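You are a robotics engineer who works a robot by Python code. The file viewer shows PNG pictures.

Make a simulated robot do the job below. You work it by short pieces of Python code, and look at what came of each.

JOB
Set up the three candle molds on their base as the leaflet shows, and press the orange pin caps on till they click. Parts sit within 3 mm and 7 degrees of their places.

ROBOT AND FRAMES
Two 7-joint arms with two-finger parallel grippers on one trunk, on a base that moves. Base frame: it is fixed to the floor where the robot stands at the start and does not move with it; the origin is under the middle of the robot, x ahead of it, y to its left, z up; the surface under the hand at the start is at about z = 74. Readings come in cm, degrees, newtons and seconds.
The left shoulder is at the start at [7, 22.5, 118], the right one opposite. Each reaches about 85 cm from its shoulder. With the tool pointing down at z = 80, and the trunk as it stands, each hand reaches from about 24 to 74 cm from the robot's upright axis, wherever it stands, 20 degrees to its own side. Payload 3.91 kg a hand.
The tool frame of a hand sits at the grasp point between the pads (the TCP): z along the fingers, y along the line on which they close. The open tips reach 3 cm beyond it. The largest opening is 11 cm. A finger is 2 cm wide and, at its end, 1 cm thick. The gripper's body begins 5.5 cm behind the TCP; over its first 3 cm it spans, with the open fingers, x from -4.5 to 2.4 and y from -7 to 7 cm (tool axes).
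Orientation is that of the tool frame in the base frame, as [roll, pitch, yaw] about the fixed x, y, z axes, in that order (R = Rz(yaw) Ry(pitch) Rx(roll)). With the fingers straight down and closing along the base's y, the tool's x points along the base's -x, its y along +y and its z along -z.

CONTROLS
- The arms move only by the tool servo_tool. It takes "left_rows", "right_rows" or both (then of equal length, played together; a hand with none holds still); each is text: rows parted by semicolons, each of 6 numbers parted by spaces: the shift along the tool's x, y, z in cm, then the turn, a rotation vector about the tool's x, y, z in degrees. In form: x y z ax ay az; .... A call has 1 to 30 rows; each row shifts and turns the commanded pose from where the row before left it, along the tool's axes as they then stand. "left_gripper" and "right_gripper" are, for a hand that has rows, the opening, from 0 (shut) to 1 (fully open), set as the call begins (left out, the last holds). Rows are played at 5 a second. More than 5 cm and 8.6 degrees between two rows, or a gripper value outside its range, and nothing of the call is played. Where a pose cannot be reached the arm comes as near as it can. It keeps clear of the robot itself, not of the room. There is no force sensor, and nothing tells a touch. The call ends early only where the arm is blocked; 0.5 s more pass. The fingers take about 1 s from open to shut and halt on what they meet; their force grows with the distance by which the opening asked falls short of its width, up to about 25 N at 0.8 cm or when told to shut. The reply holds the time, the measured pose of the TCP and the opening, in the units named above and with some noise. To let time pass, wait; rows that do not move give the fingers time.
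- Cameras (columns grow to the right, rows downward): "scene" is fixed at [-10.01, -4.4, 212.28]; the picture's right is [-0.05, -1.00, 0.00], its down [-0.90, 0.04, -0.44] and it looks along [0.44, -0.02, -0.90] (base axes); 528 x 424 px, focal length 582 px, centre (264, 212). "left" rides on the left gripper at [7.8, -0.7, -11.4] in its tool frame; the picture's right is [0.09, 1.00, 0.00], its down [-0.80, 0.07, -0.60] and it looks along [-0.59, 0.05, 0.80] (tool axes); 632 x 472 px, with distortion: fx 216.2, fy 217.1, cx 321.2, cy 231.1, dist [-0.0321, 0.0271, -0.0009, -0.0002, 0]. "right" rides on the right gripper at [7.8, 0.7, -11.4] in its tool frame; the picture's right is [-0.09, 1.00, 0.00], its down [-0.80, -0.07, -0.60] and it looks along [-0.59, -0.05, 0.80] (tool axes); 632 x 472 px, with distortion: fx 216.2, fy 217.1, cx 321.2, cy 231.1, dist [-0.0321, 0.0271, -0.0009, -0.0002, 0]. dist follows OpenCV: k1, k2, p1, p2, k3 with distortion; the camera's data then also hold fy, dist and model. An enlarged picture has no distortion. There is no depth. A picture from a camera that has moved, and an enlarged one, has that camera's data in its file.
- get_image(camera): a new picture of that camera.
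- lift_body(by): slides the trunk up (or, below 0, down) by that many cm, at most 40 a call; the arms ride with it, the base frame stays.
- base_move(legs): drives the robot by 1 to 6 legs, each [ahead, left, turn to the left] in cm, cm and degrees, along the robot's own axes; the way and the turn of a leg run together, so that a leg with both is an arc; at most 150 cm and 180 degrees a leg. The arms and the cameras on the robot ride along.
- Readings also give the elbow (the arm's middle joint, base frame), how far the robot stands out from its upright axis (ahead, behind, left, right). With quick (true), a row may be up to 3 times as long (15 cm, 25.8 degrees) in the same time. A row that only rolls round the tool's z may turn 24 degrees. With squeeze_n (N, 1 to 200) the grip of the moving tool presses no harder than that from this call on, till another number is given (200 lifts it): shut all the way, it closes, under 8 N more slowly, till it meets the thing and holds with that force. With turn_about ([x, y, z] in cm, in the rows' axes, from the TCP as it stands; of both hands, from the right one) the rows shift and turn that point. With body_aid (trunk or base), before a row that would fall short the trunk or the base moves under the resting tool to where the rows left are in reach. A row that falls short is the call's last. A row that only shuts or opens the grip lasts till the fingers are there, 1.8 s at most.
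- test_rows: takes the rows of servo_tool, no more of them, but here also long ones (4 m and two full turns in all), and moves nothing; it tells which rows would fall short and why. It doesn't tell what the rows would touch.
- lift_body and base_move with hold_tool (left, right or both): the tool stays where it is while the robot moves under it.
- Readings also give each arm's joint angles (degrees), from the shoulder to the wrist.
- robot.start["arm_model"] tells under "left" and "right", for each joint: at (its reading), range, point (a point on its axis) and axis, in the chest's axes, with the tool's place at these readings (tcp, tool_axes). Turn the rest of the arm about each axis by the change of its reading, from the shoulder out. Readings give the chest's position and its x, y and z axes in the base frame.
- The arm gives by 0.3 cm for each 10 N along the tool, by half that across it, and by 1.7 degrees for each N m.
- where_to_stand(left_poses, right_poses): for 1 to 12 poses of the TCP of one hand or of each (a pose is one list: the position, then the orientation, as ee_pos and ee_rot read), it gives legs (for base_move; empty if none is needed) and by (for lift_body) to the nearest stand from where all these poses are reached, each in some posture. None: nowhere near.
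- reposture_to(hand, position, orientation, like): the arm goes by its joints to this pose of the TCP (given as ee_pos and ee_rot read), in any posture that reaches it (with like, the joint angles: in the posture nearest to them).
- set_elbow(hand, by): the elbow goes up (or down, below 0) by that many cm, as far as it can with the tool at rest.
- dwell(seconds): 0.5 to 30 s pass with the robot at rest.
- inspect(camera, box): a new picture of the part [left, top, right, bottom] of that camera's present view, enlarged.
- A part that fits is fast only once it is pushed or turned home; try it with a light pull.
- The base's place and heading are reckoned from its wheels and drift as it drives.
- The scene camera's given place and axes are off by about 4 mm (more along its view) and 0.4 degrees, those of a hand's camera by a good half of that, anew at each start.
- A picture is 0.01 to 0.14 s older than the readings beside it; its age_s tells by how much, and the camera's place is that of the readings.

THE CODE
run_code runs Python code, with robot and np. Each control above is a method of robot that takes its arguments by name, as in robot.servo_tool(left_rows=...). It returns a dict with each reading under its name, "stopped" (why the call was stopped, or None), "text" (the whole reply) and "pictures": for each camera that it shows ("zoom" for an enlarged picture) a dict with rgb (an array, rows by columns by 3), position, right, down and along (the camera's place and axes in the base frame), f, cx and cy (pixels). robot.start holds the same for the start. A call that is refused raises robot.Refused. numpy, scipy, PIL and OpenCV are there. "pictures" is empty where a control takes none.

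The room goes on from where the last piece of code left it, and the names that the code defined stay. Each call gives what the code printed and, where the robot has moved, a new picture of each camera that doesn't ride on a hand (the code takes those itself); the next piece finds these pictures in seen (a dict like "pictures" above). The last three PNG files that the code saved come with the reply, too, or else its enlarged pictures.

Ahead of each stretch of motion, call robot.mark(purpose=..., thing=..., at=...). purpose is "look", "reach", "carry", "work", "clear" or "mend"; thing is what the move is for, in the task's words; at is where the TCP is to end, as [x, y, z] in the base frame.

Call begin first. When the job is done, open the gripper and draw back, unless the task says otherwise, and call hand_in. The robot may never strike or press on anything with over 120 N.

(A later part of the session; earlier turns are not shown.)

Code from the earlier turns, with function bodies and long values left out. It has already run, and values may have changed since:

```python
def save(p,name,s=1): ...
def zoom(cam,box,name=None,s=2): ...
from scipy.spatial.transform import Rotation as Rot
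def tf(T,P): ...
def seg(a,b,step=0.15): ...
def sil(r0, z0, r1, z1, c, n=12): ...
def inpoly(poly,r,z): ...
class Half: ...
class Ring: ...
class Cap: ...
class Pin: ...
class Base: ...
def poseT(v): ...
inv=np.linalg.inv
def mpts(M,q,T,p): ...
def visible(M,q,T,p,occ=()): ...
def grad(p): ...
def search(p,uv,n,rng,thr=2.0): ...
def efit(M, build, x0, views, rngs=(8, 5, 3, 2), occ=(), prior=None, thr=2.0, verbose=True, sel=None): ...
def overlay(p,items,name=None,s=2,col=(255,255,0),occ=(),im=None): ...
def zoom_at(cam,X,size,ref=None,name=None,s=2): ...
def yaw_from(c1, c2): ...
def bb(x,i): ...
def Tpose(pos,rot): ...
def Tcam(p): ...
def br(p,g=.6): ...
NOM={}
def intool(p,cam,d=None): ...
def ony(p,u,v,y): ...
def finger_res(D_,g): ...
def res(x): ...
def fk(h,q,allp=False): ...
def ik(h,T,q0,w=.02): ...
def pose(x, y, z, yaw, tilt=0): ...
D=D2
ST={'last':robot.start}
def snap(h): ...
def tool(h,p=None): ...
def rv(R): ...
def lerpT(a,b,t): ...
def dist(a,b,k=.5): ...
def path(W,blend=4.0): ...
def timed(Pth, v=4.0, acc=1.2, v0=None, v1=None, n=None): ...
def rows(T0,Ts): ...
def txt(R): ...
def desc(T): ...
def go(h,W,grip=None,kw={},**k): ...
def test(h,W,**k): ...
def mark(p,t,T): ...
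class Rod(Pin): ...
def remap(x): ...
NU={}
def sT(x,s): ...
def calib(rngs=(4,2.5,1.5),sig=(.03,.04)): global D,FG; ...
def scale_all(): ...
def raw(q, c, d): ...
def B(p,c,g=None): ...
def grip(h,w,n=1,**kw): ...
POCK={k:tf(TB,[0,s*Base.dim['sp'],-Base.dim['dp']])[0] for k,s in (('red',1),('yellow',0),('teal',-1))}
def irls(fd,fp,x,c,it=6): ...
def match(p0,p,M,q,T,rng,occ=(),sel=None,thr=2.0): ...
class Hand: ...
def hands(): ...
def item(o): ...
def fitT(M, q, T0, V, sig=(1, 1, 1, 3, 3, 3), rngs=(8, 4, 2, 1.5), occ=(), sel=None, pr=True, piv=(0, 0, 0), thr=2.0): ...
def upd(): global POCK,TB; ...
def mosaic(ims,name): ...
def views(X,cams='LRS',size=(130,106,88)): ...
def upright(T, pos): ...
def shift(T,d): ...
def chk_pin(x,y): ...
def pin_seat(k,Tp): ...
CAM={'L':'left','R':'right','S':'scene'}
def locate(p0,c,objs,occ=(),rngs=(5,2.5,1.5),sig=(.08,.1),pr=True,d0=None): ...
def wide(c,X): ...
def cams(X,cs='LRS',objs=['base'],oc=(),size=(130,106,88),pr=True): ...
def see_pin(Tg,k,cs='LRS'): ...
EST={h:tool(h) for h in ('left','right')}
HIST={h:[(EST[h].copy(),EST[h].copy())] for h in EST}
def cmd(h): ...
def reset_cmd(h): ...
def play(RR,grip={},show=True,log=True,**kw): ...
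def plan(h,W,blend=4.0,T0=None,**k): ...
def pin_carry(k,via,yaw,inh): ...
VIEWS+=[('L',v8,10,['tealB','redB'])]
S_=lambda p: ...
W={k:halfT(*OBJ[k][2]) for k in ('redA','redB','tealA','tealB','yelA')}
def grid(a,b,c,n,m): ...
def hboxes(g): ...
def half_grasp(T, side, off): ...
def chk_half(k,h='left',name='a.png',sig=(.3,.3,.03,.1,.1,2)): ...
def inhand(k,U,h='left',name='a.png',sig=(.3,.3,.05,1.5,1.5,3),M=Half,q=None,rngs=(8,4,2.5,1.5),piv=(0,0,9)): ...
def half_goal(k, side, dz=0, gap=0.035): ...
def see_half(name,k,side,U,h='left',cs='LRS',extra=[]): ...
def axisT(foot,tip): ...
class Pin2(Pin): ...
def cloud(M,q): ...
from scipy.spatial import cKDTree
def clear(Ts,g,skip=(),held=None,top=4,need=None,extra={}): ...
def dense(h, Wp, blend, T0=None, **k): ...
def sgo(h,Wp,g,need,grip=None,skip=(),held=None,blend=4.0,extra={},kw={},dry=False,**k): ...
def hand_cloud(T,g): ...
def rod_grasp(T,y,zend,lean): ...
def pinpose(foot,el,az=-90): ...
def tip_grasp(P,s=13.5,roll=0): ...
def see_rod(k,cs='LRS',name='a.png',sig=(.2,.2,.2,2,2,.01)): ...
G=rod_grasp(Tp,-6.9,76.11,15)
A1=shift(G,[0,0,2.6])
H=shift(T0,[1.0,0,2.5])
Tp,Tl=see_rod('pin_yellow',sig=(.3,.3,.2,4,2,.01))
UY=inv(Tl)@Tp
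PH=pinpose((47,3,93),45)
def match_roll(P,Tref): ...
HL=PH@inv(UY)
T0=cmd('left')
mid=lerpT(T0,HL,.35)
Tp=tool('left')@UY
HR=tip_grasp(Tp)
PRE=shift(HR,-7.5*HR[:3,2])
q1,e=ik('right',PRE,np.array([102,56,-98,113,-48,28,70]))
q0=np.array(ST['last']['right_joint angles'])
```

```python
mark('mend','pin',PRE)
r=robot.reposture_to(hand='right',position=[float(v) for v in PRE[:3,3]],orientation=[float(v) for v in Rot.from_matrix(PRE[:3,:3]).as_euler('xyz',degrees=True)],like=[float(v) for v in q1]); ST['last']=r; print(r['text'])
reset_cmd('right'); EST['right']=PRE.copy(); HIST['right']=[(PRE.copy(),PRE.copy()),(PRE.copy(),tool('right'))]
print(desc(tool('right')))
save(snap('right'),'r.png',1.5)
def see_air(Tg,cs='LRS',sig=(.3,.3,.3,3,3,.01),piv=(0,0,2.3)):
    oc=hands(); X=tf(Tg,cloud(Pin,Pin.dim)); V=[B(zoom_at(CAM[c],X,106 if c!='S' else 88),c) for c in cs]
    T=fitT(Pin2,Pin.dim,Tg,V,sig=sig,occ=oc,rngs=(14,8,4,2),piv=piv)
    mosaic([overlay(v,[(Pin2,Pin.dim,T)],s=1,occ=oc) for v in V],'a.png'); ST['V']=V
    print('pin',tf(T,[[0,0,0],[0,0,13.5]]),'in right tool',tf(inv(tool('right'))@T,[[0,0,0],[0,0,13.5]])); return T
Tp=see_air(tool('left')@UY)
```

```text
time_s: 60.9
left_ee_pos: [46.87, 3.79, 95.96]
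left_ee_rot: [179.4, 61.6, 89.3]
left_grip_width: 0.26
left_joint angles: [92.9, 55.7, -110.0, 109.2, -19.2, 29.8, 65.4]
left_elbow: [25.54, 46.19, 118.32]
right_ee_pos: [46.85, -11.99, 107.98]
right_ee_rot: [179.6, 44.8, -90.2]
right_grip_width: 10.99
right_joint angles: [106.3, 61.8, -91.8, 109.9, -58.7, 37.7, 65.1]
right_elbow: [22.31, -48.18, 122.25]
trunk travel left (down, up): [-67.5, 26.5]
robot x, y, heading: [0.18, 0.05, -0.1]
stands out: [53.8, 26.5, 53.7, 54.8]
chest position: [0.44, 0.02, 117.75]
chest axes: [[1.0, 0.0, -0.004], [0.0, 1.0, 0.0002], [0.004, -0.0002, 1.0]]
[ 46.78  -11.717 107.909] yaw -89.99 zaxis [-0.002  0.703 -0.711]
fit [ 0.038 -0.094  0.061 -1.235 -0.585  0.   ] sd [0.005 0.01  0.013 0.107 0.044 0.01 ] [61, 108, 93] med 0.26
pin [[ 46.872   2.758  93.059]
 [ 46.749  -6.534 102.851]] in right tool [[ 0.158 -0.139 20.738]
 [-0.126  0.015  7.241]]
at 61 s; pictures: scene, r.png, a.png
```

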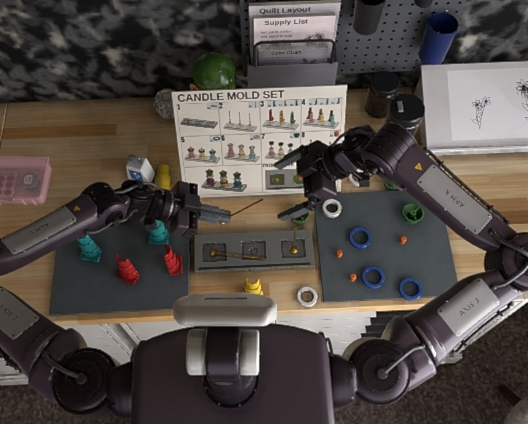

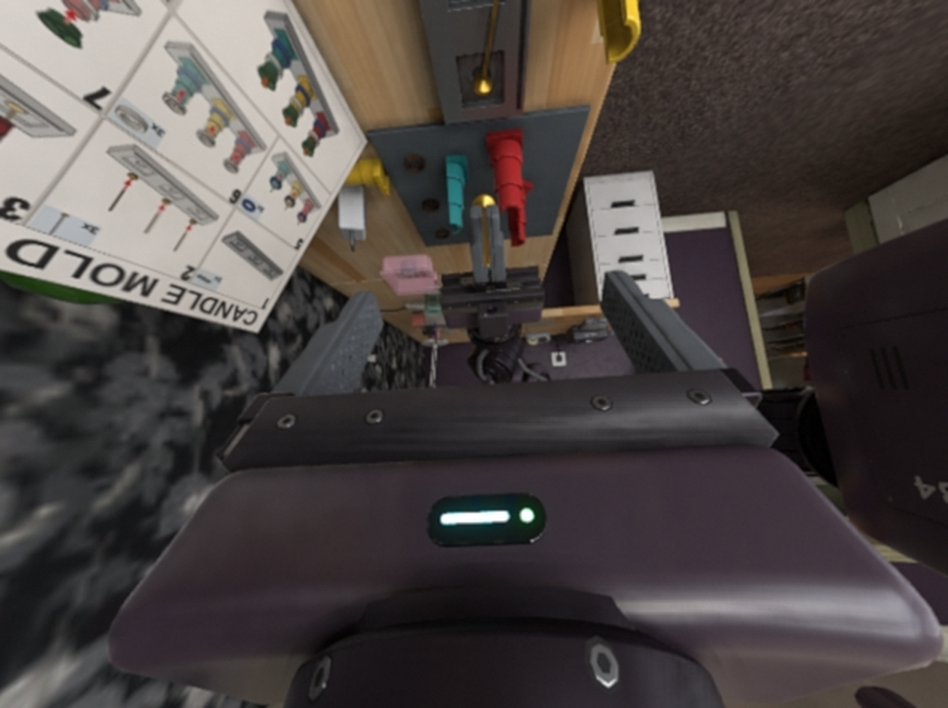

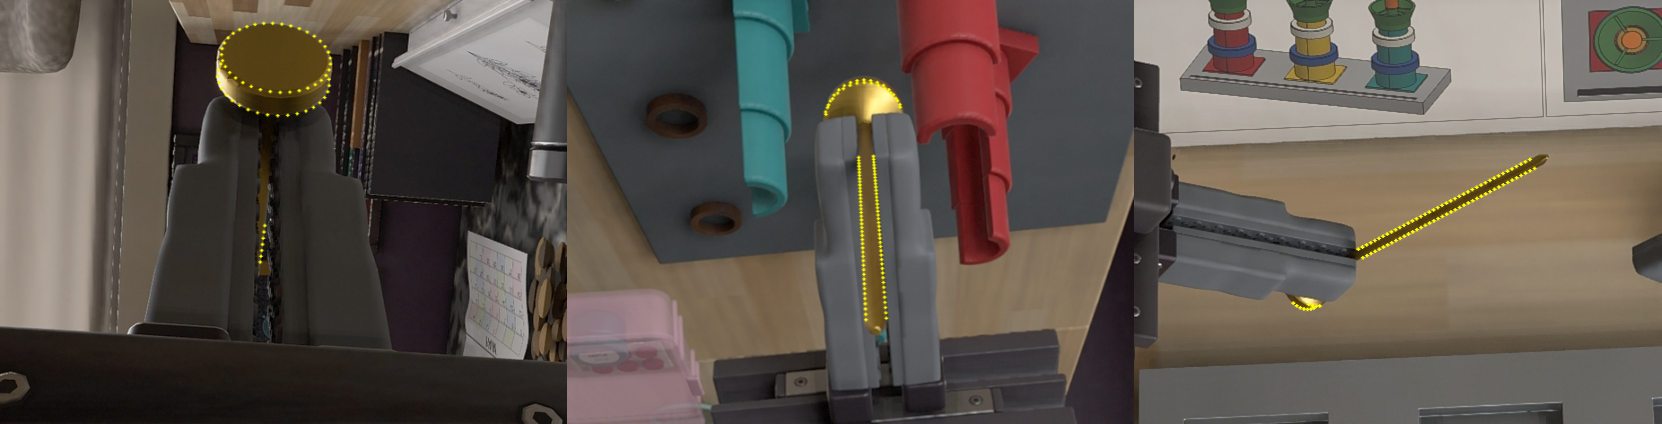

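```python
def take_tip(Tp):
    Tr=tool('right'); a=Tp[:3,2]; z=-a; y=Tr[:3,1]-z*(Tr[:3,1]@z); y/=np.linalg.norm(y); G=np.eye(4); G[:3,:3]=np.stack([np.cross(y,z),y,z],1); G[:3,3]=Tp[:3,3]+a*13.5
    mark('mend','pin',G)
    sgo('right',[G],2.4,{'*':1.5},grip=2.4,skip=[ST['pin']],extra={'left':hand_cloud(tool('left'),.3)},T0=Tr,v=1.8,acc=.6)
    T=see_air(Tp); v=ST['V'][1]
    T2=fitT(Pin2,Pin.dim,T,[v],sig=(.2,.02,.02,.1,1,.01),occ=hands(),rngs=(6,3,2),piv=(0,0,12)); print('right cam only',tf(inv(tool('right'))@T2,[[0,0,0],[0,0,10.5],[0,0,13.5]]))
    return T
ST['pin']='pin_yellow'
Tp=take_tip(Tp)
```

```text
clear [('left', (7.19, 15, 0)), ('pin_teal', (14.55, 15, 0)), ('yelA', (17.75, 15, 0)), ('pin_red', (22.95, 15, 0))] of 22
t 62.6 n 7 right [ 46.709  -6.599 103.05 ] yaw 269.67 zaxis [ 0.009  0.691 -0.723] | err [-0.044 -0.001  0.056] [ 0.121 -0.033  0.059] grip 2.34 q [99.5, 55.6, -92.5, 111.8, -52.1, 27.5, 68.8]
fit [ 0.009  0.027 -0.014  0.088  0.057  0.   ] sd [0.004 0.008 0.012 0.093 0.04  0.01 ] [62, 113, 95] med 0.29
pin [[ 46.879   2.79   93.069]
 [ 46.769  -6.517 102.848]] in right tool [[ 0.11  -0.045 13.704]
 [ 0.081 -0.059  0.204]]
fit [-0.002 -0.002  0.     0.002 -0.027  0.   ] sd [0.005 0.015 0.02  0.074 0.062 0.01 ] [111] med 0.52
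right cam only [[ 0.111 -0.049 13.703]
 [ 0.089 -0.054  3.203]
 [ 0.083 -0.056  0.204]]
at 63 s; pictures: scene, a.png
```

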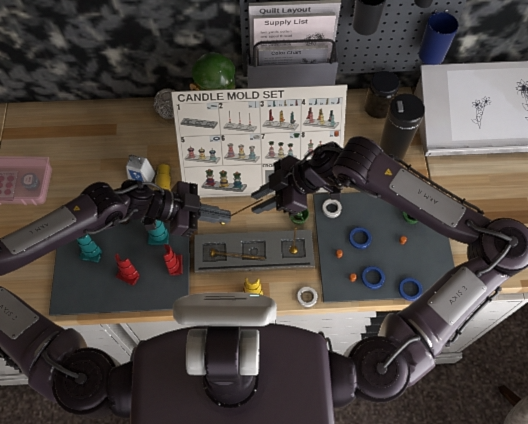

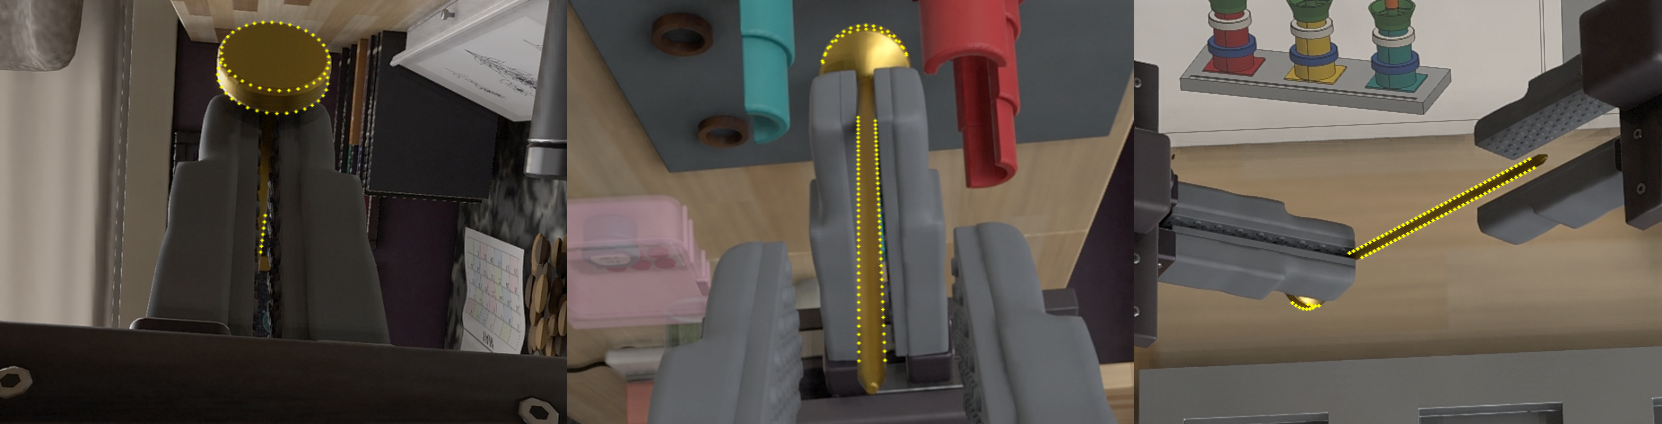

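```python
def poses(T0,R):
    out=[T0]
    for r in R: out.append(out[-1]@poseT(r))
    return out
def pair_clear(TL,gL,TR,gR,heldL=None,heldR=None,first=0):
    n=max(len(TL),len(TR)); TL=TL+[TL[-1]]*(n-len(TL)); TR=TR+[TR[-1]]*(n-len(TR)); ds=[]
    for a,b in zip(TL,TR):
        P=hand_cloud(a,gL); Q=hand_cloud(b,gR)
        if heldL is not None: P=np.vstack([P,tf(a,heldL)])
        if heldR is not None: Q=np.vstack([Q,tf(b,heldR)])
        ds.append(round(float(cKDTree(P).query(Q)[0].min()),1))
    print('hands apart',ds); return ds
def see_pin2(U,k,h='right',cs='LRS'):
    Tg=tool(h)@U; oc=hands(); X=np.array([POCK[k]+[a,b,0.8] for a in (-4,4) for b in (-4,4)]+[tf(Tg,[0,0,6])[0]])
    V=cams(X,cs,oc=oc); own=V[cs.index(h[0].upper())]; Tt=Tcam(own)@inv(NOM[h]@poseT(D[h[0].upper()]))
    T=fitT(Pin2,Pin.dim,Tt@U,V,sig=(.4,.4,.15,2,2,.01),occ=oc,rngs=(8,4,2,1.5))
    mosaic([overlay(v,[(Pin2,Pin.dim,T),item('base')],s=1,occ=oc) for v in V],'a.png'); ST['V']=V
    print('foot-floor',T[:3,3]-POCK[k],'axis',T[:3,2],'in hand',(inv(Tt)@T)[:3,3]); return T,Tt
def hand_over_pin(Tp,k,WAIT):
    grip('right',0); UR=inv(tool('right'))@Tp; grip('left',3.4)
    T0=cmd('left'); WL=[shift(T0,-7*T0[:3,2]),WAIT]; RL=plan('left',WL,blend=3,v=3.5)
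    R0=cmd('right'); H=pose(*POCK[k][:2],POCK[k][2]+.35+UR[2,3],270); H=shift(H,-H[:3,0]*UR[0,3])
    WR=[shift(H,[0,0,6.5]),H]; kk=dict(v=3.2,acc=.9,v1=(1.0,1.5)); held=tf(UR,cloud(Pin,Pin.dim))
    clear(dense('left',WL,3,v=3.5),3.4,skip=['pin_'+k],need={'*':2})
    clear(dense('right',WR,3,**kk),.3,skip=['pin_'+k,'base'],held=held,need={'*':1.5,'pin_red':.7})
    RR=[np.zeros(6)]*4+plan('right',WR,blend=3,**kk)
    ds=pair_clear(poses(T0,RL),3.4,poses(R0,RR),.3,heldR=held); assert min(ds[4:])>2
    mark('mend','pin',H); play({'left':RL,'right':RR}); return UR
UR=hand_over_pin(Tp,'yellow',pose(46.2,15,96,90,-15))
Tp,Tt=see_pin2(UR,'yellow')
```

```text
t 63.6 n 1 right [ 46.779  -6.641 103.114] yaw 269.57 zaxis [ 0.009  0.686 -0.728] | err [ 0.027 -0.043  0.12 ] [-0.283  0.042 -0.044] grip 0.27 q [99.8, 55.2, -92.5, 111.7, -52.6, 27.4, 69.0]
t 64.6 n 1 left [46.859  3.66  96.101] yaw 89.69 zaxis [-0.003 -0.879 -0.478] | err [-0.141 -0.056  0.143] [-0.281  0.176 -0.095] grip 3.35 q [92.9, 55.7, -109.9, 109.2, -19.3, 29.9, 65.4]
clear [('redB', (6.35, 0, 6)), ('tealA', (6.5, 0, 6)), ('redA', (9.3, 64, 6)), ('yelA', (13.25, 0, 2))] of 74
clear [('pin_red', (1.05, 72, 'held')), ('pin_teal', (7.95, 60, 'held')), ('yelA', (9.37, 60, 1)), ('redB', (14.27, 8, 'held'))] of 73
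hands apart [0.9, 0.9, 1.6, 4.2, 5.9, 6.4, 7.5, 9.0, 11.1, 13.2, 14.8, 13.6, 12.6, 11.8, 11.5, 11.4, 11.4, 11.4]
t 69.0 n 17 left [46.059 15.036 95.92 ] yaw 90.11 zaxis [ 0.003 -0.262 -0.965] | err [-0.119  0.026 -0.065] [-0.188 -0.095  0.09 ] grip 3.35 q [116.9, 47.6, -117.1, 111.4, -62.8, 20.8, 65.5]
t 69.0 n 17 right [46.186 -4.154 89.424] yaw -89.97 zaxis [-0.003 -0.003 -1.   ] | err [-0.014  0.002  0.001] [-0.131  0.103  0.023] grip 0.27 q [107.9, 16.2, -115.8, 98.0, -67.3, 14.1, 80.7]
loc L [ 0.086 -0.113  0.057 -0.22   0.004  0.023] 743 med 0.28 inl 0.91
loc R [-0.039  0.003 -0.057 -0.029 -0.006 -0.009] 398 med 0.41 inl 0.83
loc S [-0.005  0.006 -0.004 -0.003 -0.003 -0.   ] 272 med 0.43 inl 0.95
fit [ 0.039 -0.002 -0.131 -0.592 -0.195 -0.   ] sd [0.006 0.009 0.015 0.527 0.066 0.01 ] [126, 114, 57] med 0.48
foot-floor [-0.021 -0.074  0.268] axis [0.    0.008 1.   ] in hand [ 0.028 -0.008 13.91 ]
at 69 s; pictures: scene, a.png
```

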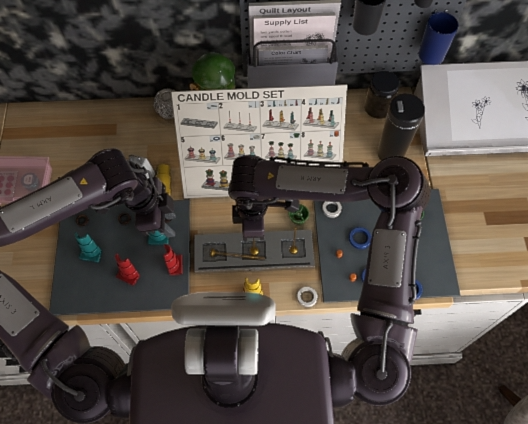

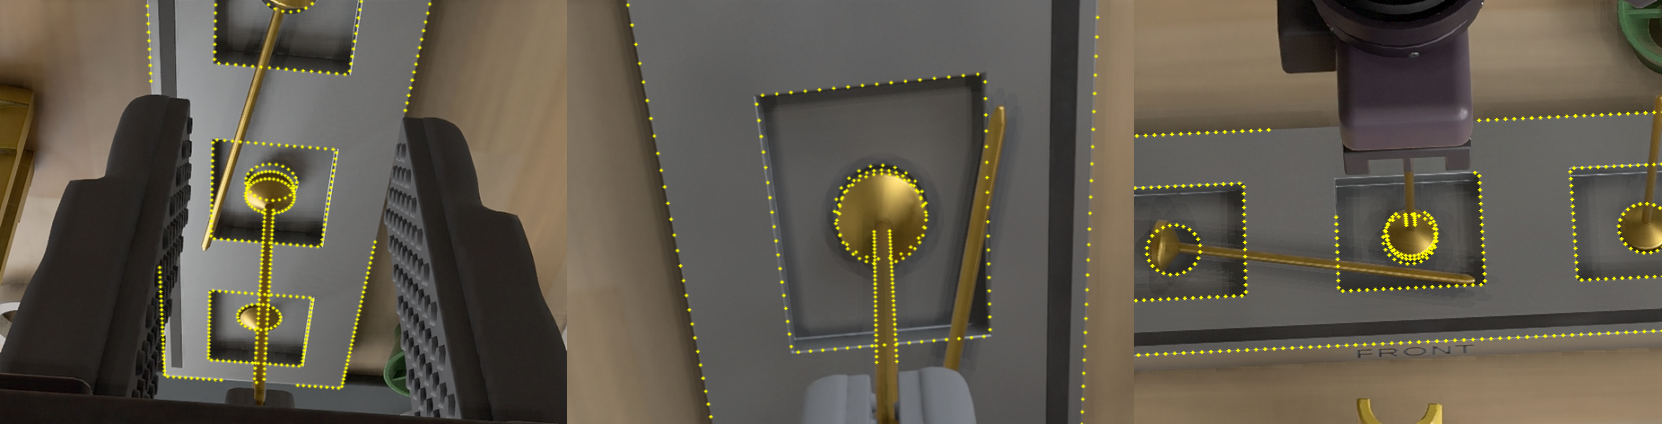

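```python
g=11; VIEWS+=[('R',zoom('right',[250,60,390,230]),g,['base']),('R',zoom('right',[180,0,460,240]),g,['base']),('L',zoom('left',[240,60,400,250]),g+1,['base'])]
NU[g]=ST['V'][1]['nu'].copy(); NU[g+1]=ST['V'][0]['nu'].copy()
def pin_seat2(k,Tp,Tt):
    e=POCK[k]-Tp[:3,3]; H1=shift(Tt,[e[0],e[1],min(0,e[2]+.12)]); H2=shift(Tt,e+[0,0,-.42])
    mark('mend','pin',H2); play({'right':rows(Tt,[H1,lerpT(H1,H2,.45),H2])})
    return see_pin2(inv(Tt)@Tp,k)
Tp,Tt=pin_seat2('yellow',Tp,Tt)
overlay(ST['V'][0],[(Pin2,Pin.dim,Tp)],'b.png')
```

```text
t 70.0 n 3 right [46.381 -4.091 88.756] yaw 269.96 zaxis [-0.005 -0.003 -1.   ] | err [ 0.159 -0.01   0.02 ] [-0.111  0.223 -0.048] grip 0.27 q [107.0, 15.9, -116.1, 97.3, -66.9, 13.7, 80.3]
loc L [ 0.094 -0.115  0.068 -0.225  0.007  0.033] 755 med 0.27 inl 0.92
loc R [ 0.044 -0.008 -0.135 -0.024  0.089 -0.029] 401 med 0.46 inl 0.84
loc S [-0.004  0.006 -0.004 -0.004 -0.003 -0.   ] 276 med 0.43 inl 0.94
fit [-0.023  0.013 -0.008  0.534  0.17   0.   ] sd [0.006 0.008 0.014 0.443 0.055 0.01 ] [128, 122, 67] med 0.35
foot-floor [-0.002 -0.039 -0.353] axis [ 0.006 -0.002  1.   ] in hand [ 0.014  0.015 13.917]
at 70 s; pictures: scene, a.png, b.png
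```

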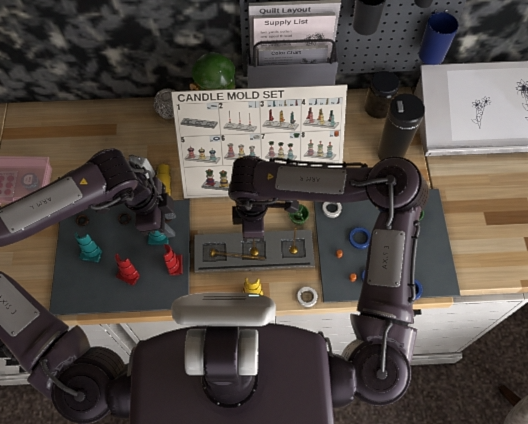

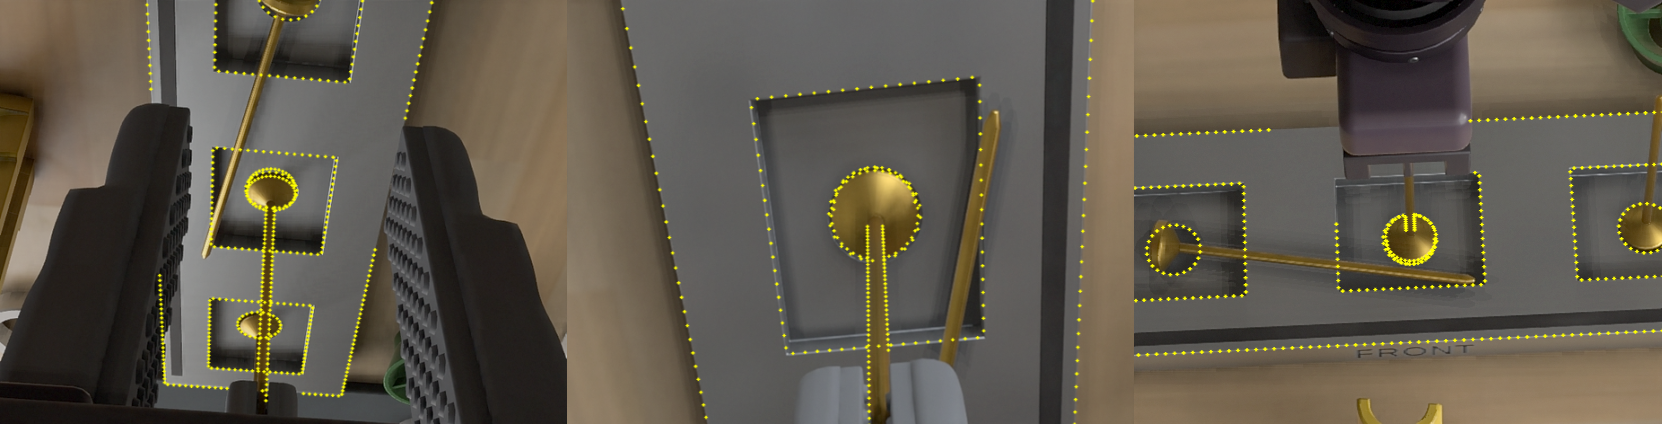

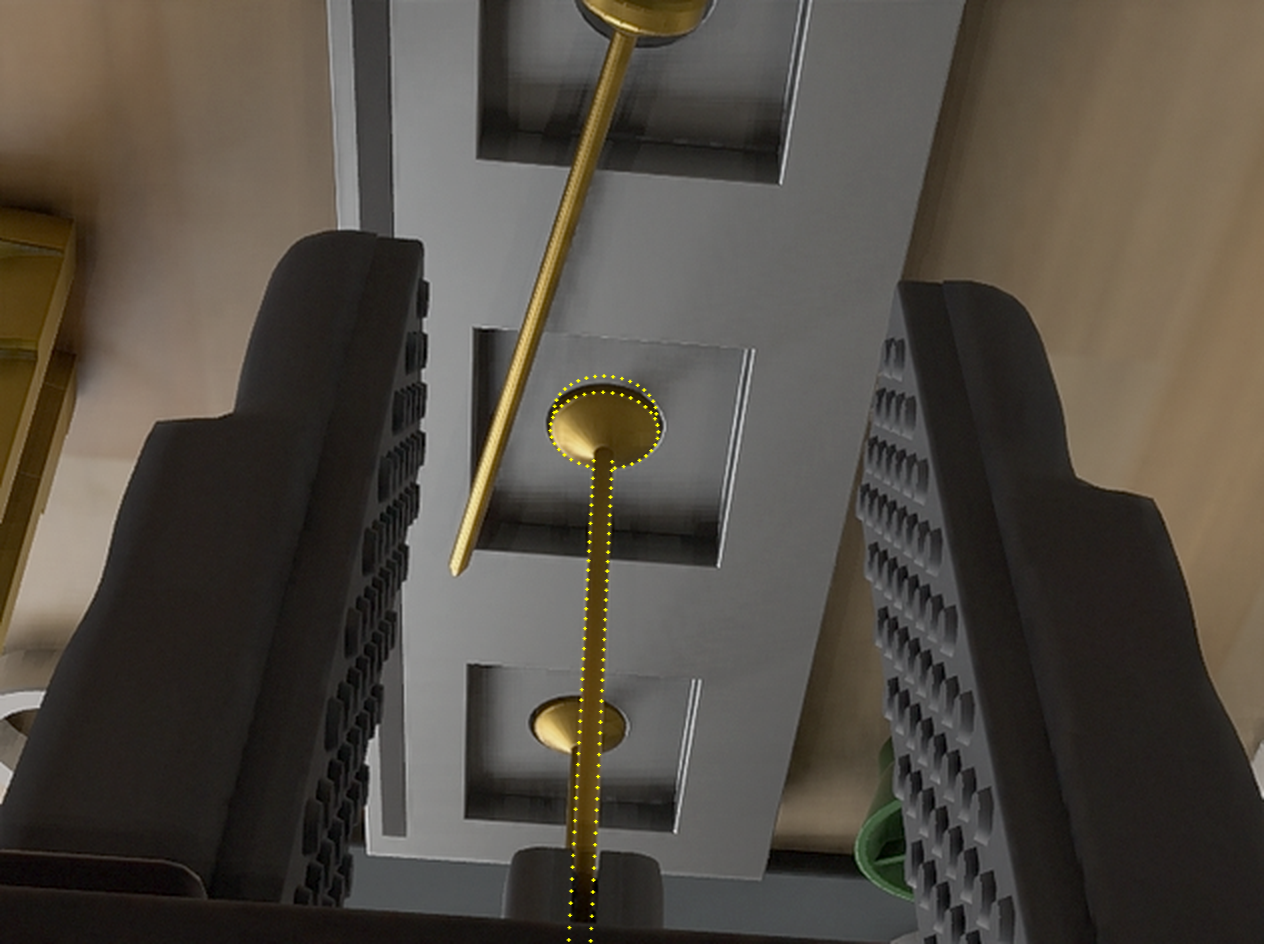

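```python
mark('mend','pin',Tt); grip('right',2.6)
Tp,Tt=see_pin2(inv(Tt)@Tp,'yellow'); W['pin_yellow']=Tp
Tp=fitT(Pin2,Pin.dim,W['pin_red'],cams(tf(W['pin_red'],cloud(Pin,Pin.dim)),'LRS',oc=hands()),sig=(.2,.2,.2,2,2,.01),occ=hands(),rngs=(4,2,1.5),piv=(0,0,5)); W['pin_red']=Tp; print(tf(Tp,[[0,0,0],[0,0,1.5],[0,0,3.6],[0,0,13.5]]))
for lean in (15,10,6):
    GR=rod_grasp(Tp,3.85,76.0,lean); print(lean); clear([GR],1.4,skip=['base'])
```

```text
t 70.8 n 1 right [46.302 -4.192 88.634] yaw 269.96 zaxis [ 0.004 -0.006 -1.   ] | err [ 0.08  -0.11  -0.102] [-0.313 -0.279 -0.049] grip 2.62 q [107.0, 15.9, -116.1, 97.7, -66.9, 13.1, 80.7]
loc L [ 0.081 -0.131 -0.005 -0.2   -0.06   0.07 ] 753 med 0.25 inl 0.92
loc R [ 0.038  0.087 -0.02  -0.023  0.058 -0.011] 438 med 0.42 inl 0.87
loc S [-0.004  0.006 -0.004 -0.004 -0.003 -0.   ] 271 med 0.4 inl 0.92
fit [-0.047 -0.01   0.128 -0.247  0.011  0.   ] sd [0.005 0.008 0.015 0.475 0.05  0.01 ] [131, 134, 59] med 0.3
foot-floor [ 0.021 -0.057 -0.383] axis [-0.002  0.006  1.   ] in hand [ 0.025  0.061 13.789]
loc L [ 0.077 -0.122  0.024 -0.182 -0.051  0.065] 729 med 0.25 inl 0.89
loc R [ 0.039  0.089 -0.054 -0.072  0.07  -0.035] 481 med 0.51 inl 0.82
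loc S [-0.009  0.008 -0.004 -0.005 -0.006  0.   ] 273 med 0.45 inl 0.97
fit [-0.005  0.126 -0.112 -0.308 -0.241 -0.   ] sd [0.004 0.012 0.01  0.149 0.053 0.01 ] [143, 145, 125] med 0.44
[[46.204  6.463 76.04 ]
 [45.901  5.    76.176]
 [45.477  2.952 76.367]
 [43.479 -6.702 77.264]]
15
clear [('pin_red', (0.7, 0, 2)), ('redB', (0.8, 0, 6)), ('tealA', (1.98, 0, 6)), ('pin_yellow', (5.59, 0, 4))] of 1
10
clear [('pin_red', (0.7, 0, 2)), ('redB', (1.6, 0, 6)), ('tealA', (3.23, 0, 6)), ('pin_yellow', (4.78, 0, 4))] of 1
6
clear [('pin_red', (0.7, 0, 2)), ('redB', (2.43, 0, 6)), ('pin_yellow', (4.15, 0, 4)), ('tealA', (4.35, 0, 6))] of 1
at 71 s; pictures: scene, a.png
```

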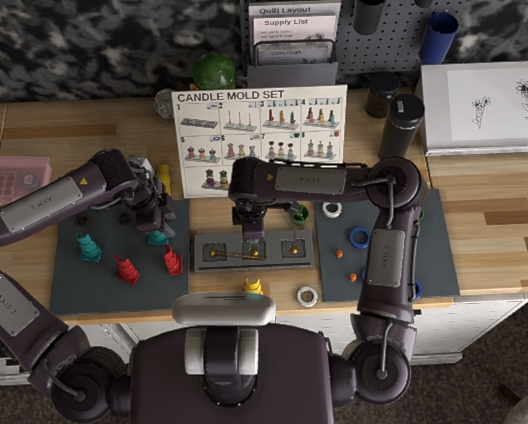

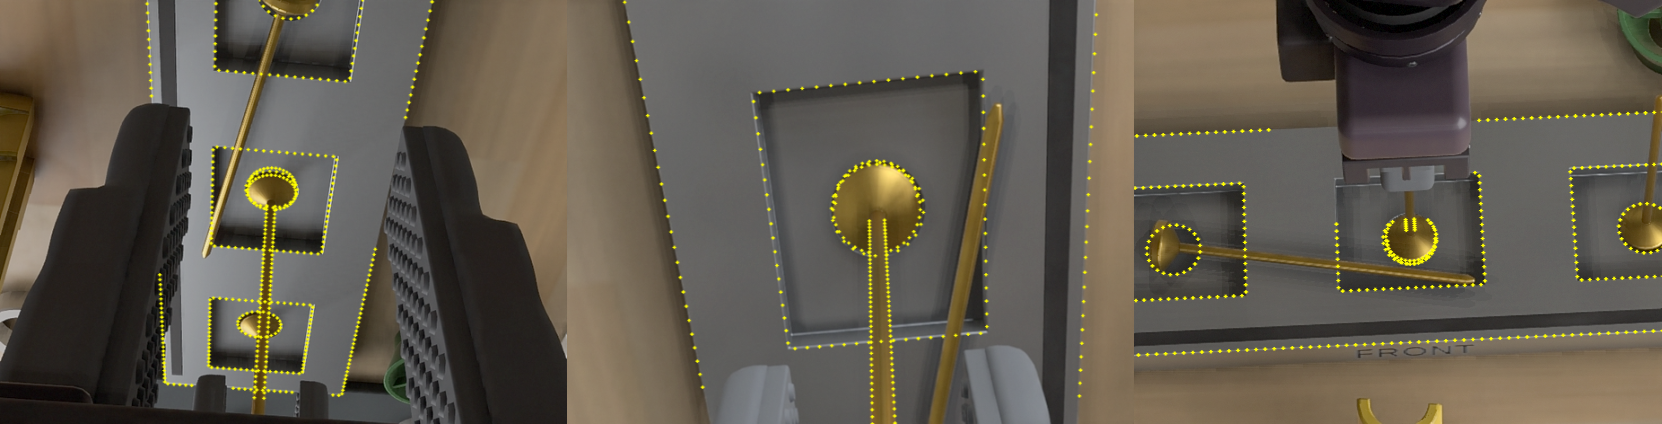

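```python
GR=rod_grasp(W['pin_red'],4.15,75.92,8); HLr=shift(GR,[0,0,3]); L0=cmd('left'); R0=cmd('right')
PRE2=shift(PRE,-2.0*PRE[:3,2])
WR=[shift(R0,[0,0,7]),PRE2]; WL=[shift(HLr,[0,0,8]),HLr]
clear(dense('right',WR,3),2.6,need={'*':3,'pin_yellow':.9}); clear(dense('left',WL,4,v=3,v1=(1.2,1)),1.4,skip=['base'],need={'*':2})
RR=plan('right',WR,blend=3); RL=[np.zeros(6)]*4+plan('left',WL,blend=4,v=3,v1=(1.2,1))
ds=pair_clear(poses(L0,RL),3.4,poses(R0,RR),2.6); assert min(ds)>3
mark('mend','pin',HLr); play({'left':RL,'right':RR},{'left':1.4})
Tp,Tl=see_rod('pin_red'); W['pin_red']=Tp
G=rod_grasp(Tp,4.15,75.92,8); print('to go',G[:3,3]-Tl[:3,3],rv(G[:3,:3]@Tl[:3,:3].T))
```

```text
clear [('pin_yellow', (1.29, 66, 0)), ('yelA', (8.26, 0, 0)), ('pin_teal', (9.06, 0, 3)), ('pin_red', (9.29, 0, 0))] of 76
clear [('pin_red', (2.0, 42, 0)), ('pin_yellow', (4.76, 42, 4)), ('redB', (4.88, 42, 6)), ('tealA', (5.69, 42, 6))] of 51
hands apart [11.4, 11.4, 11.4, 11.8, 13.2, 15.2, 15.7, 14.2, 13.0, 11.9, 11.9, 12.5, 12.7, 12.8]
t 74.5 n 13 left [45.673  4.376 81.785] yaw 78.18 zaxis [-0.026 -0.137 -0.99 ] | err [-0.122 -0.171 -0.093] [-0.028 -0.122 -0.111] grip 1.35 q [99.8, 20.3, -121.5, 97.3, -53.5, 8.9, 65.1]
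t 74.5 n 13 right [ 46.91  -13.206 109.486] yaw 269.93 zaxis [ 0.004  0.701 -0.713] | err [ 0.07   0.041 -0.006] [-0.16  -0.287 -0.093] grip 2.62 q [116.2, 62.9, -101.2, 109.9, -55.9, 41.5, 65.8]
loc L [ 0.026 -0.002 -0.111 -0.028  0.064 -0.062] 319 med 0.3 inl 0.85
loc R [ 0.039  0.005 -0.048 -0.023 -0.093  0.044] 320 med 0.24 inl 0.87
loc S [-0.006  0.009 -0.005 -0.006 -0.004 -0.001] 190 med 0.48 inl 0.94
fit [ 0.001  0.025 -0.024  0.167 -0.135 -0.   ] sd [0.004 0.017 0.012 0.207 0.08  0.01 ] [114, 86, 61] med 0.29
true tool [45.723  4.445 81.867] yaw 78.27 zaxis [-0.026 -0.137 -0.99 ] pin [[46.222  6.487 76.078]
 [45.609  3.562 76.341]]
to go [ 0.095  0.114 -2.976] [ 0.061  0.135 -0.098]
at 75 s; pictures: scene, a.png
```

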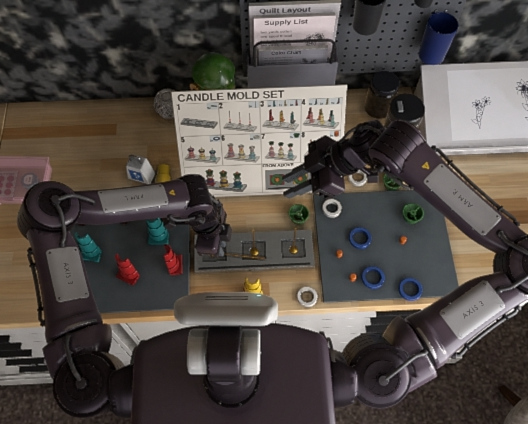

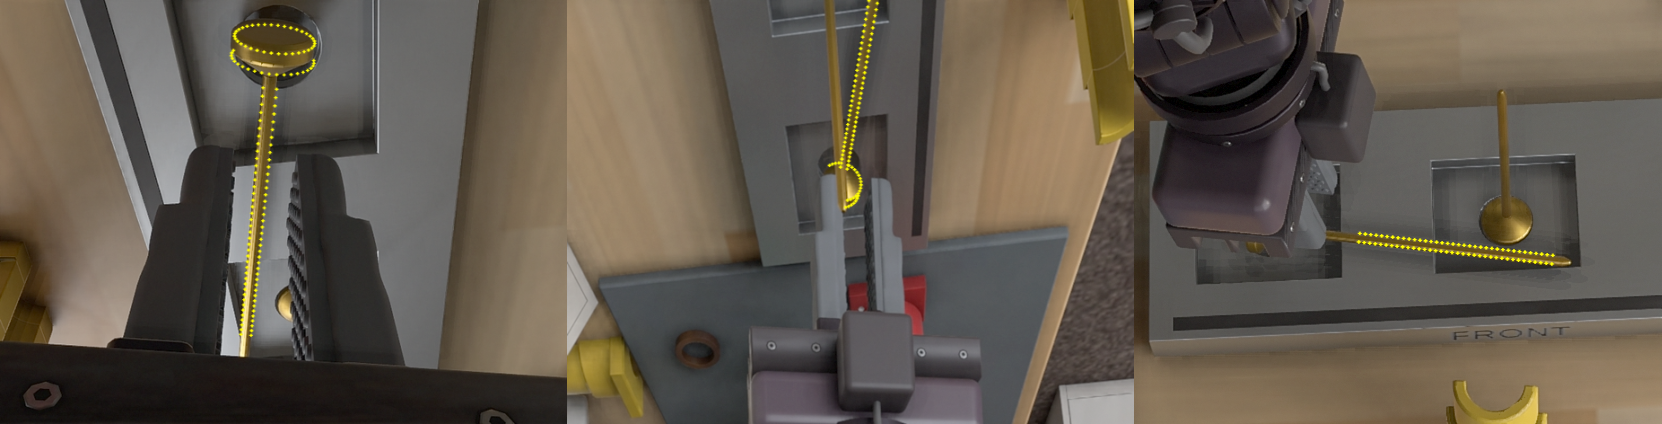

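```python
mark('mend','pin',G)
play({'left':rows(Tl,[shift(G,[0,0,z]) for z in (2.6,1.9,1.1,.45,.12,0)])})
Tp,Tl=see_rod('pin_red'); print(tf(inv(Tl)@Tp,[[0,0,1.3],[0,0,3.3]]), G[:3,3]-Tl[:3,3])
zoom('left',[270,150,376,250],'c.png',1.5)
```

```text
t 76.0 n 6 left [45.893  4.598 78.846] yaw 78.19 zaxis [-0.028 -0.137 -0.99 ] | err [ 0.007 -0.057 -0.049] [-0.069 -0.116 -0.   ] grip 1.35 q [96.1, 19.4, -123.0, 94.3, -51.4, 7.1, 63.1]
loc L [-0.08  -0.04  -0.072 -0.034  0.005 -0.038] 235 med 0.24 inl 0.89
loc R [ 0.029  0.004 -0.006  0.016 -0.085  0.042] 242 med 0.24 inl 0.88
loc S [-0.007  0.01  -0.004 -0.006 -0.005 -0.001] 187 med 0.38 inl 0.94
fit [-0.009 -0.015 -0.004 -0.264  0.044  0.   ] sd [0.005 0.017 0.012 0.215 0.097 0.01 ] [95, 77, 70] med 0.45
true tool [45.823  4.68  78.876] yaw 78.22 zaxis [-0.029 -0.137 -0.99 ] pin [[46.21   6.491 76.039]
 [45.599  3.567 76.317]]
[[ 0.932  0.009  2.611]
 [-1.065  0.008  2.708]] [-0.005 -0.121  0.015]
at 76 s; pictures: scene, a.png, c.png
```

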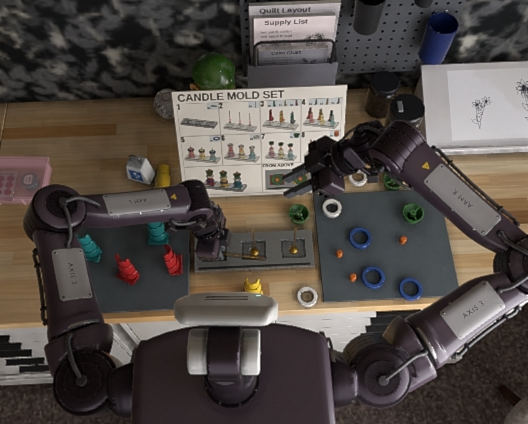

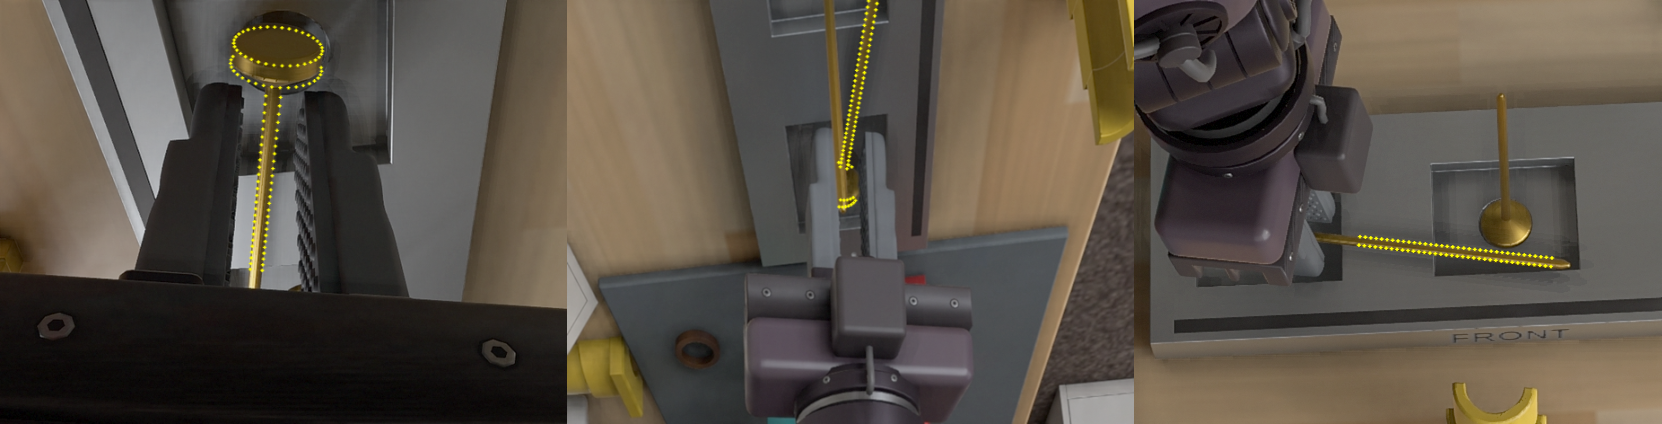

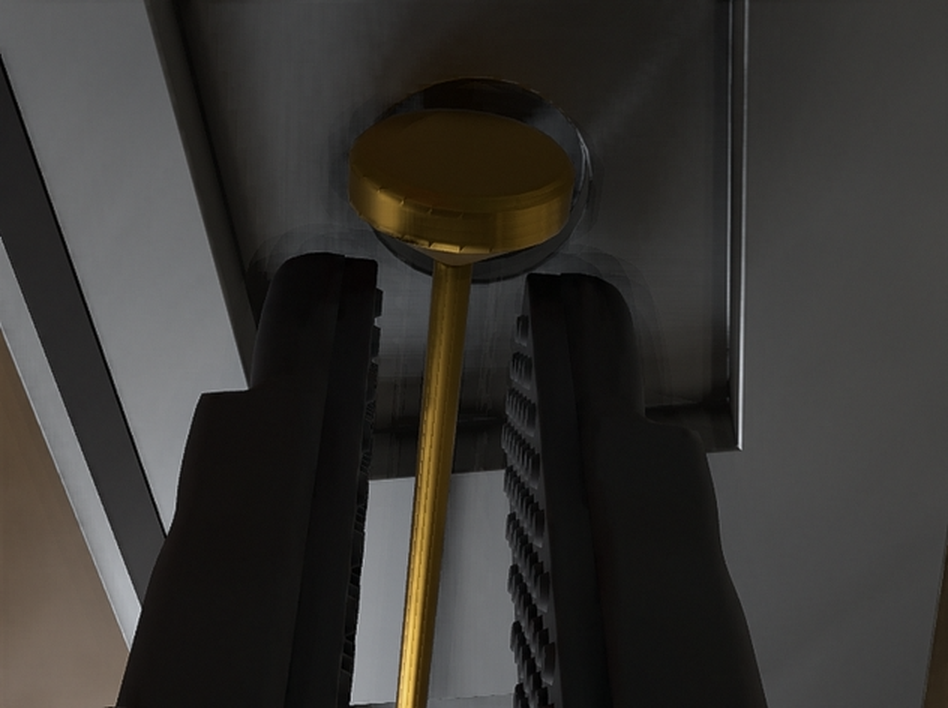

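```python
grip('left',0); UY=inv(Tl)@W['pin_red']
HL=PH@inv(UY); T0=cmd('left'); print(desc(HL))
mid=lerpT(T0,HL,.35); mid[:3,3]=[45.6,5,89.5]
mark('mend','pin',HL)
sgo('left',[shift(T0,[-.1,0,3]),mid,HL],.3,{'*':1.5},skip=['pin_red','base'],held=tf(UY,cloud(Pin,Pin.dim)),blend=[1.5,4],v=3.2,acc=.9,v0=(.8,.6),extra={'right':hand_cloud(tool('right'),2.6)})
Tp=see_air(tool('left')@UY)
```

```text
t 76.8 n 1 left [45.777  4.508 78.926] yaw 78.20 zaxis [-0.028 -0.136 -0.99 ] | err [-0.11  -0.147  0.032] [-0.011 -0.131  0.007] grip 0.27 q [96.1, 19.2, -122.9, 94.2, -51.5, 7.2, 63.2]
[46.981  3.379 96.333] yaw 90.03 zaxis [-0.    -0.743 -0.669]
clear [('pin_yellow', (1.68, 58, 'held')), ('redB', (2.54, 0, 6)), ('tealA', (3.76, 0, 6)), ('yelA', (5.22, 0, 4))] of 64
t 79.4 n 11 left [46.962  3.401 96.452] yaw 90.13 zaxis [ 0.002 -0.743 -0.669] | err [-0.015  0.019  0.107] [ 0.008 -0.041  0.091] grip 0.27 q [97.6, 51.1, -106.5, 109.8, -34.7, 23.7, 68.2]
fit [-0.001 -0.08  -0.156  0.301  0.104  0.   ] sd [0.005 0.011 0.01  0.109 0.045 0.01 ] [61, 107, 94] med 0.28
pin [[ 46.979   3.085  92.961]
 [ 47.012  -6.512 102.456]] in right tool [[ 0.014 -0.057 23.127]
 [ 0.194 -0.139  9.629]]
at 79 s; pictures: scene, a.png
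```

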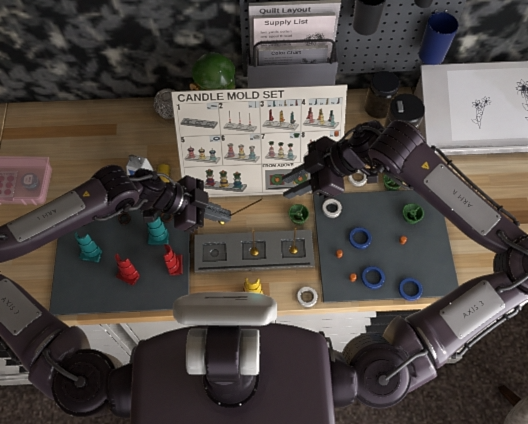

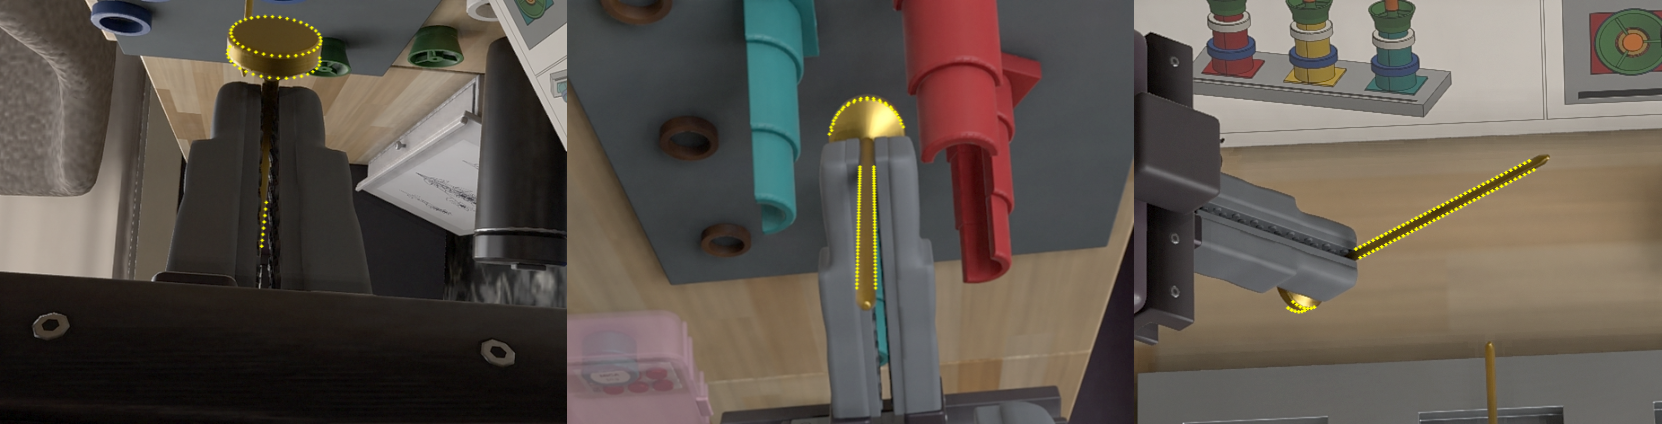

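```python
ST['pin']='pin_red'
Tp=take_tip(Tp)
```

```text
clear [('left', (7.1, 19, 2)), ('pin_yellow', (11.27, 19, 0)), ('pin_teal', (14.34, 19, 0)), ('yelA', (17.59, 19, 0))] of 27
t 82.0 n 8 right [ 46.918  -6.683 102.561] yaw 269.92 zaxis [ 0.001  0.713 -0.701] | err [-0.049 -0.058  0.04 ] [ 0.027 -0.206 -0.315] grip 2.35 q [104.4, 55.8, -101.4, 111.7, -44.8, 29.7, 69.8]
fit [-0.007 -0.003 -0.057 -0.055 -0.054 -0.   ] sd [0.005 0.011 0.01  0.11  0.043 0.01 ] [59, 112, 93] med 0.39
pin [[ 46.974   3.121  92.917]
 [ 46.994  -6.466 102.421]] in right tool [[ 0.007 -0.044 13.753]
 [-0.052 -0.076  0.253]]
fit [-0.     0.005  0.002  0.032 -0.005  0.   ] sd [0.005 0.015 0.02  0.076 0.056 0.01 ] [112] med 0.47
right cam only [[-0.005 -0.045 13.751]
 [-0.045 -0.069  3.251]
 [-0.056 -0.076  0.251]]
at 82 s; pictures: scene, a.png
```

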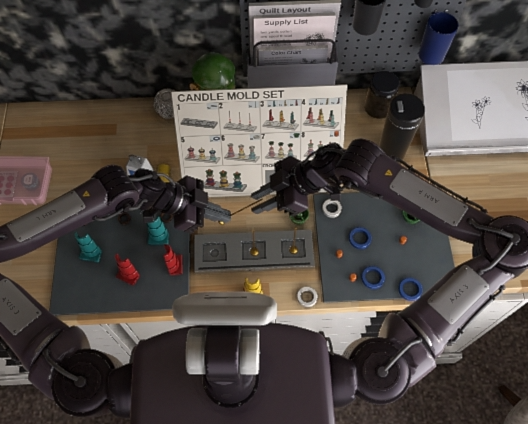

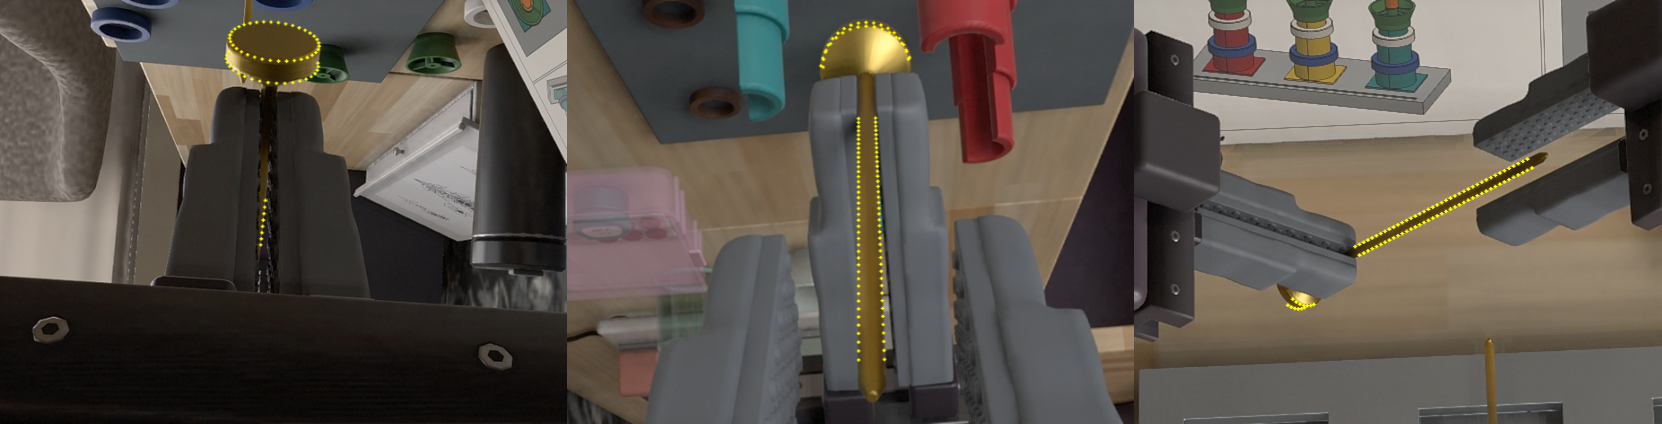

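```python
UR=hand_over_pin(Tp,'red',pose(47,24,98,90,-12))
Tp,Tt=see_pin2(UR,'red')
```

```text
t 83.0 n 1 right [ 46.956  -6.704 102.599] yaw 269.88 zaxis [ 0.001  0.713 -0.701] | err [-0.011 -0.079  0.078] [ 0.021 -0.156 -0.355] grip 0.3 q [104.5, 55.8, -101.4, 111.7, -44.9, 29.8, 69.8]
t 84.6 n 1 left [46.976  3.402 96.386] yaw 90.07 zaxis [ 0.001 -0.743 -0.67 ] | err [-0.001  0.02   0.041] [ 0.074 -0.013  0.027] grip 3.35 q [97.6, 51.0, -106.5, 109.8, -34.7, 23.7, 68.2]
clear [('pin_yellow', (8.69, 0, 2)), ('redA', (9.84, 55, 2)), ('tealA', (9.94, 52, 0)), ('redB', (10.16, 0, 6))] of 65
clear [('pin_yellow', (7.21, 7, 'held')), ('redB', (7.31, 60, 'held')), ('tealA', (11.17, 60, 'held')), ('yelA', (11.41, 60, 'held'))] of 73
hands apart [1.2, 1.2, 1.9, 4.3, 6.9, 8.7, 11.1, 13.7, 16.2, 17.9, 17.4, 15.0, 12.7, 10.6, 10.1, 10.1, 10.1, 10.1]
t 89.2 n 17 left [46.896 24.014 97.896] yaw 90.12 zaxis [ 0.002 -0.212 -0.977] | err [-0.083  0.008 -0.087] [-0.23  -0.078  0.096] grip 3.35 q [122.0, 56.3, -119.7, 107.4, -72.5, 23.4, 51.0]
t 89.2 n 17 right [46.163  5.754 89.525] yaw -89.84 zaxis [-0.004 -0.002 -1.   ] | err [-0.039 -0.078  0.073] [-0.076  0.184  0.123] grip 0.3 q [106.2, -1.3, -114.2, 84.0, -67.0, 18.7, 85.5]
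loc L [ 0.085 -0.019  0.011 -0.109  0.041  0.007] 545 med 0.25 inl 0.92
loc R [-0.047 -0.025  0.049 -0.093  0.008  0.011] 409 med 0.5 inl 0.83
loc S [-0.009  0.006 -0.003 -0.004 -0.006 -0.   ] 201 med 0.41 inl 0.98
fit [-0.008 -0.08  -0.028 -0.706 -0.174  0.   ] sd [0.006 0.008 0.015 0.544 0.069 0.01 ] [127, 110, 59] med 0.5
foot-floor [-0.075 -0.15   0.363] axis [0.003 0.016 1.   ] in hand [ 0.098  0.    13.822]
at 89 s; pictures: scene, a.png
```

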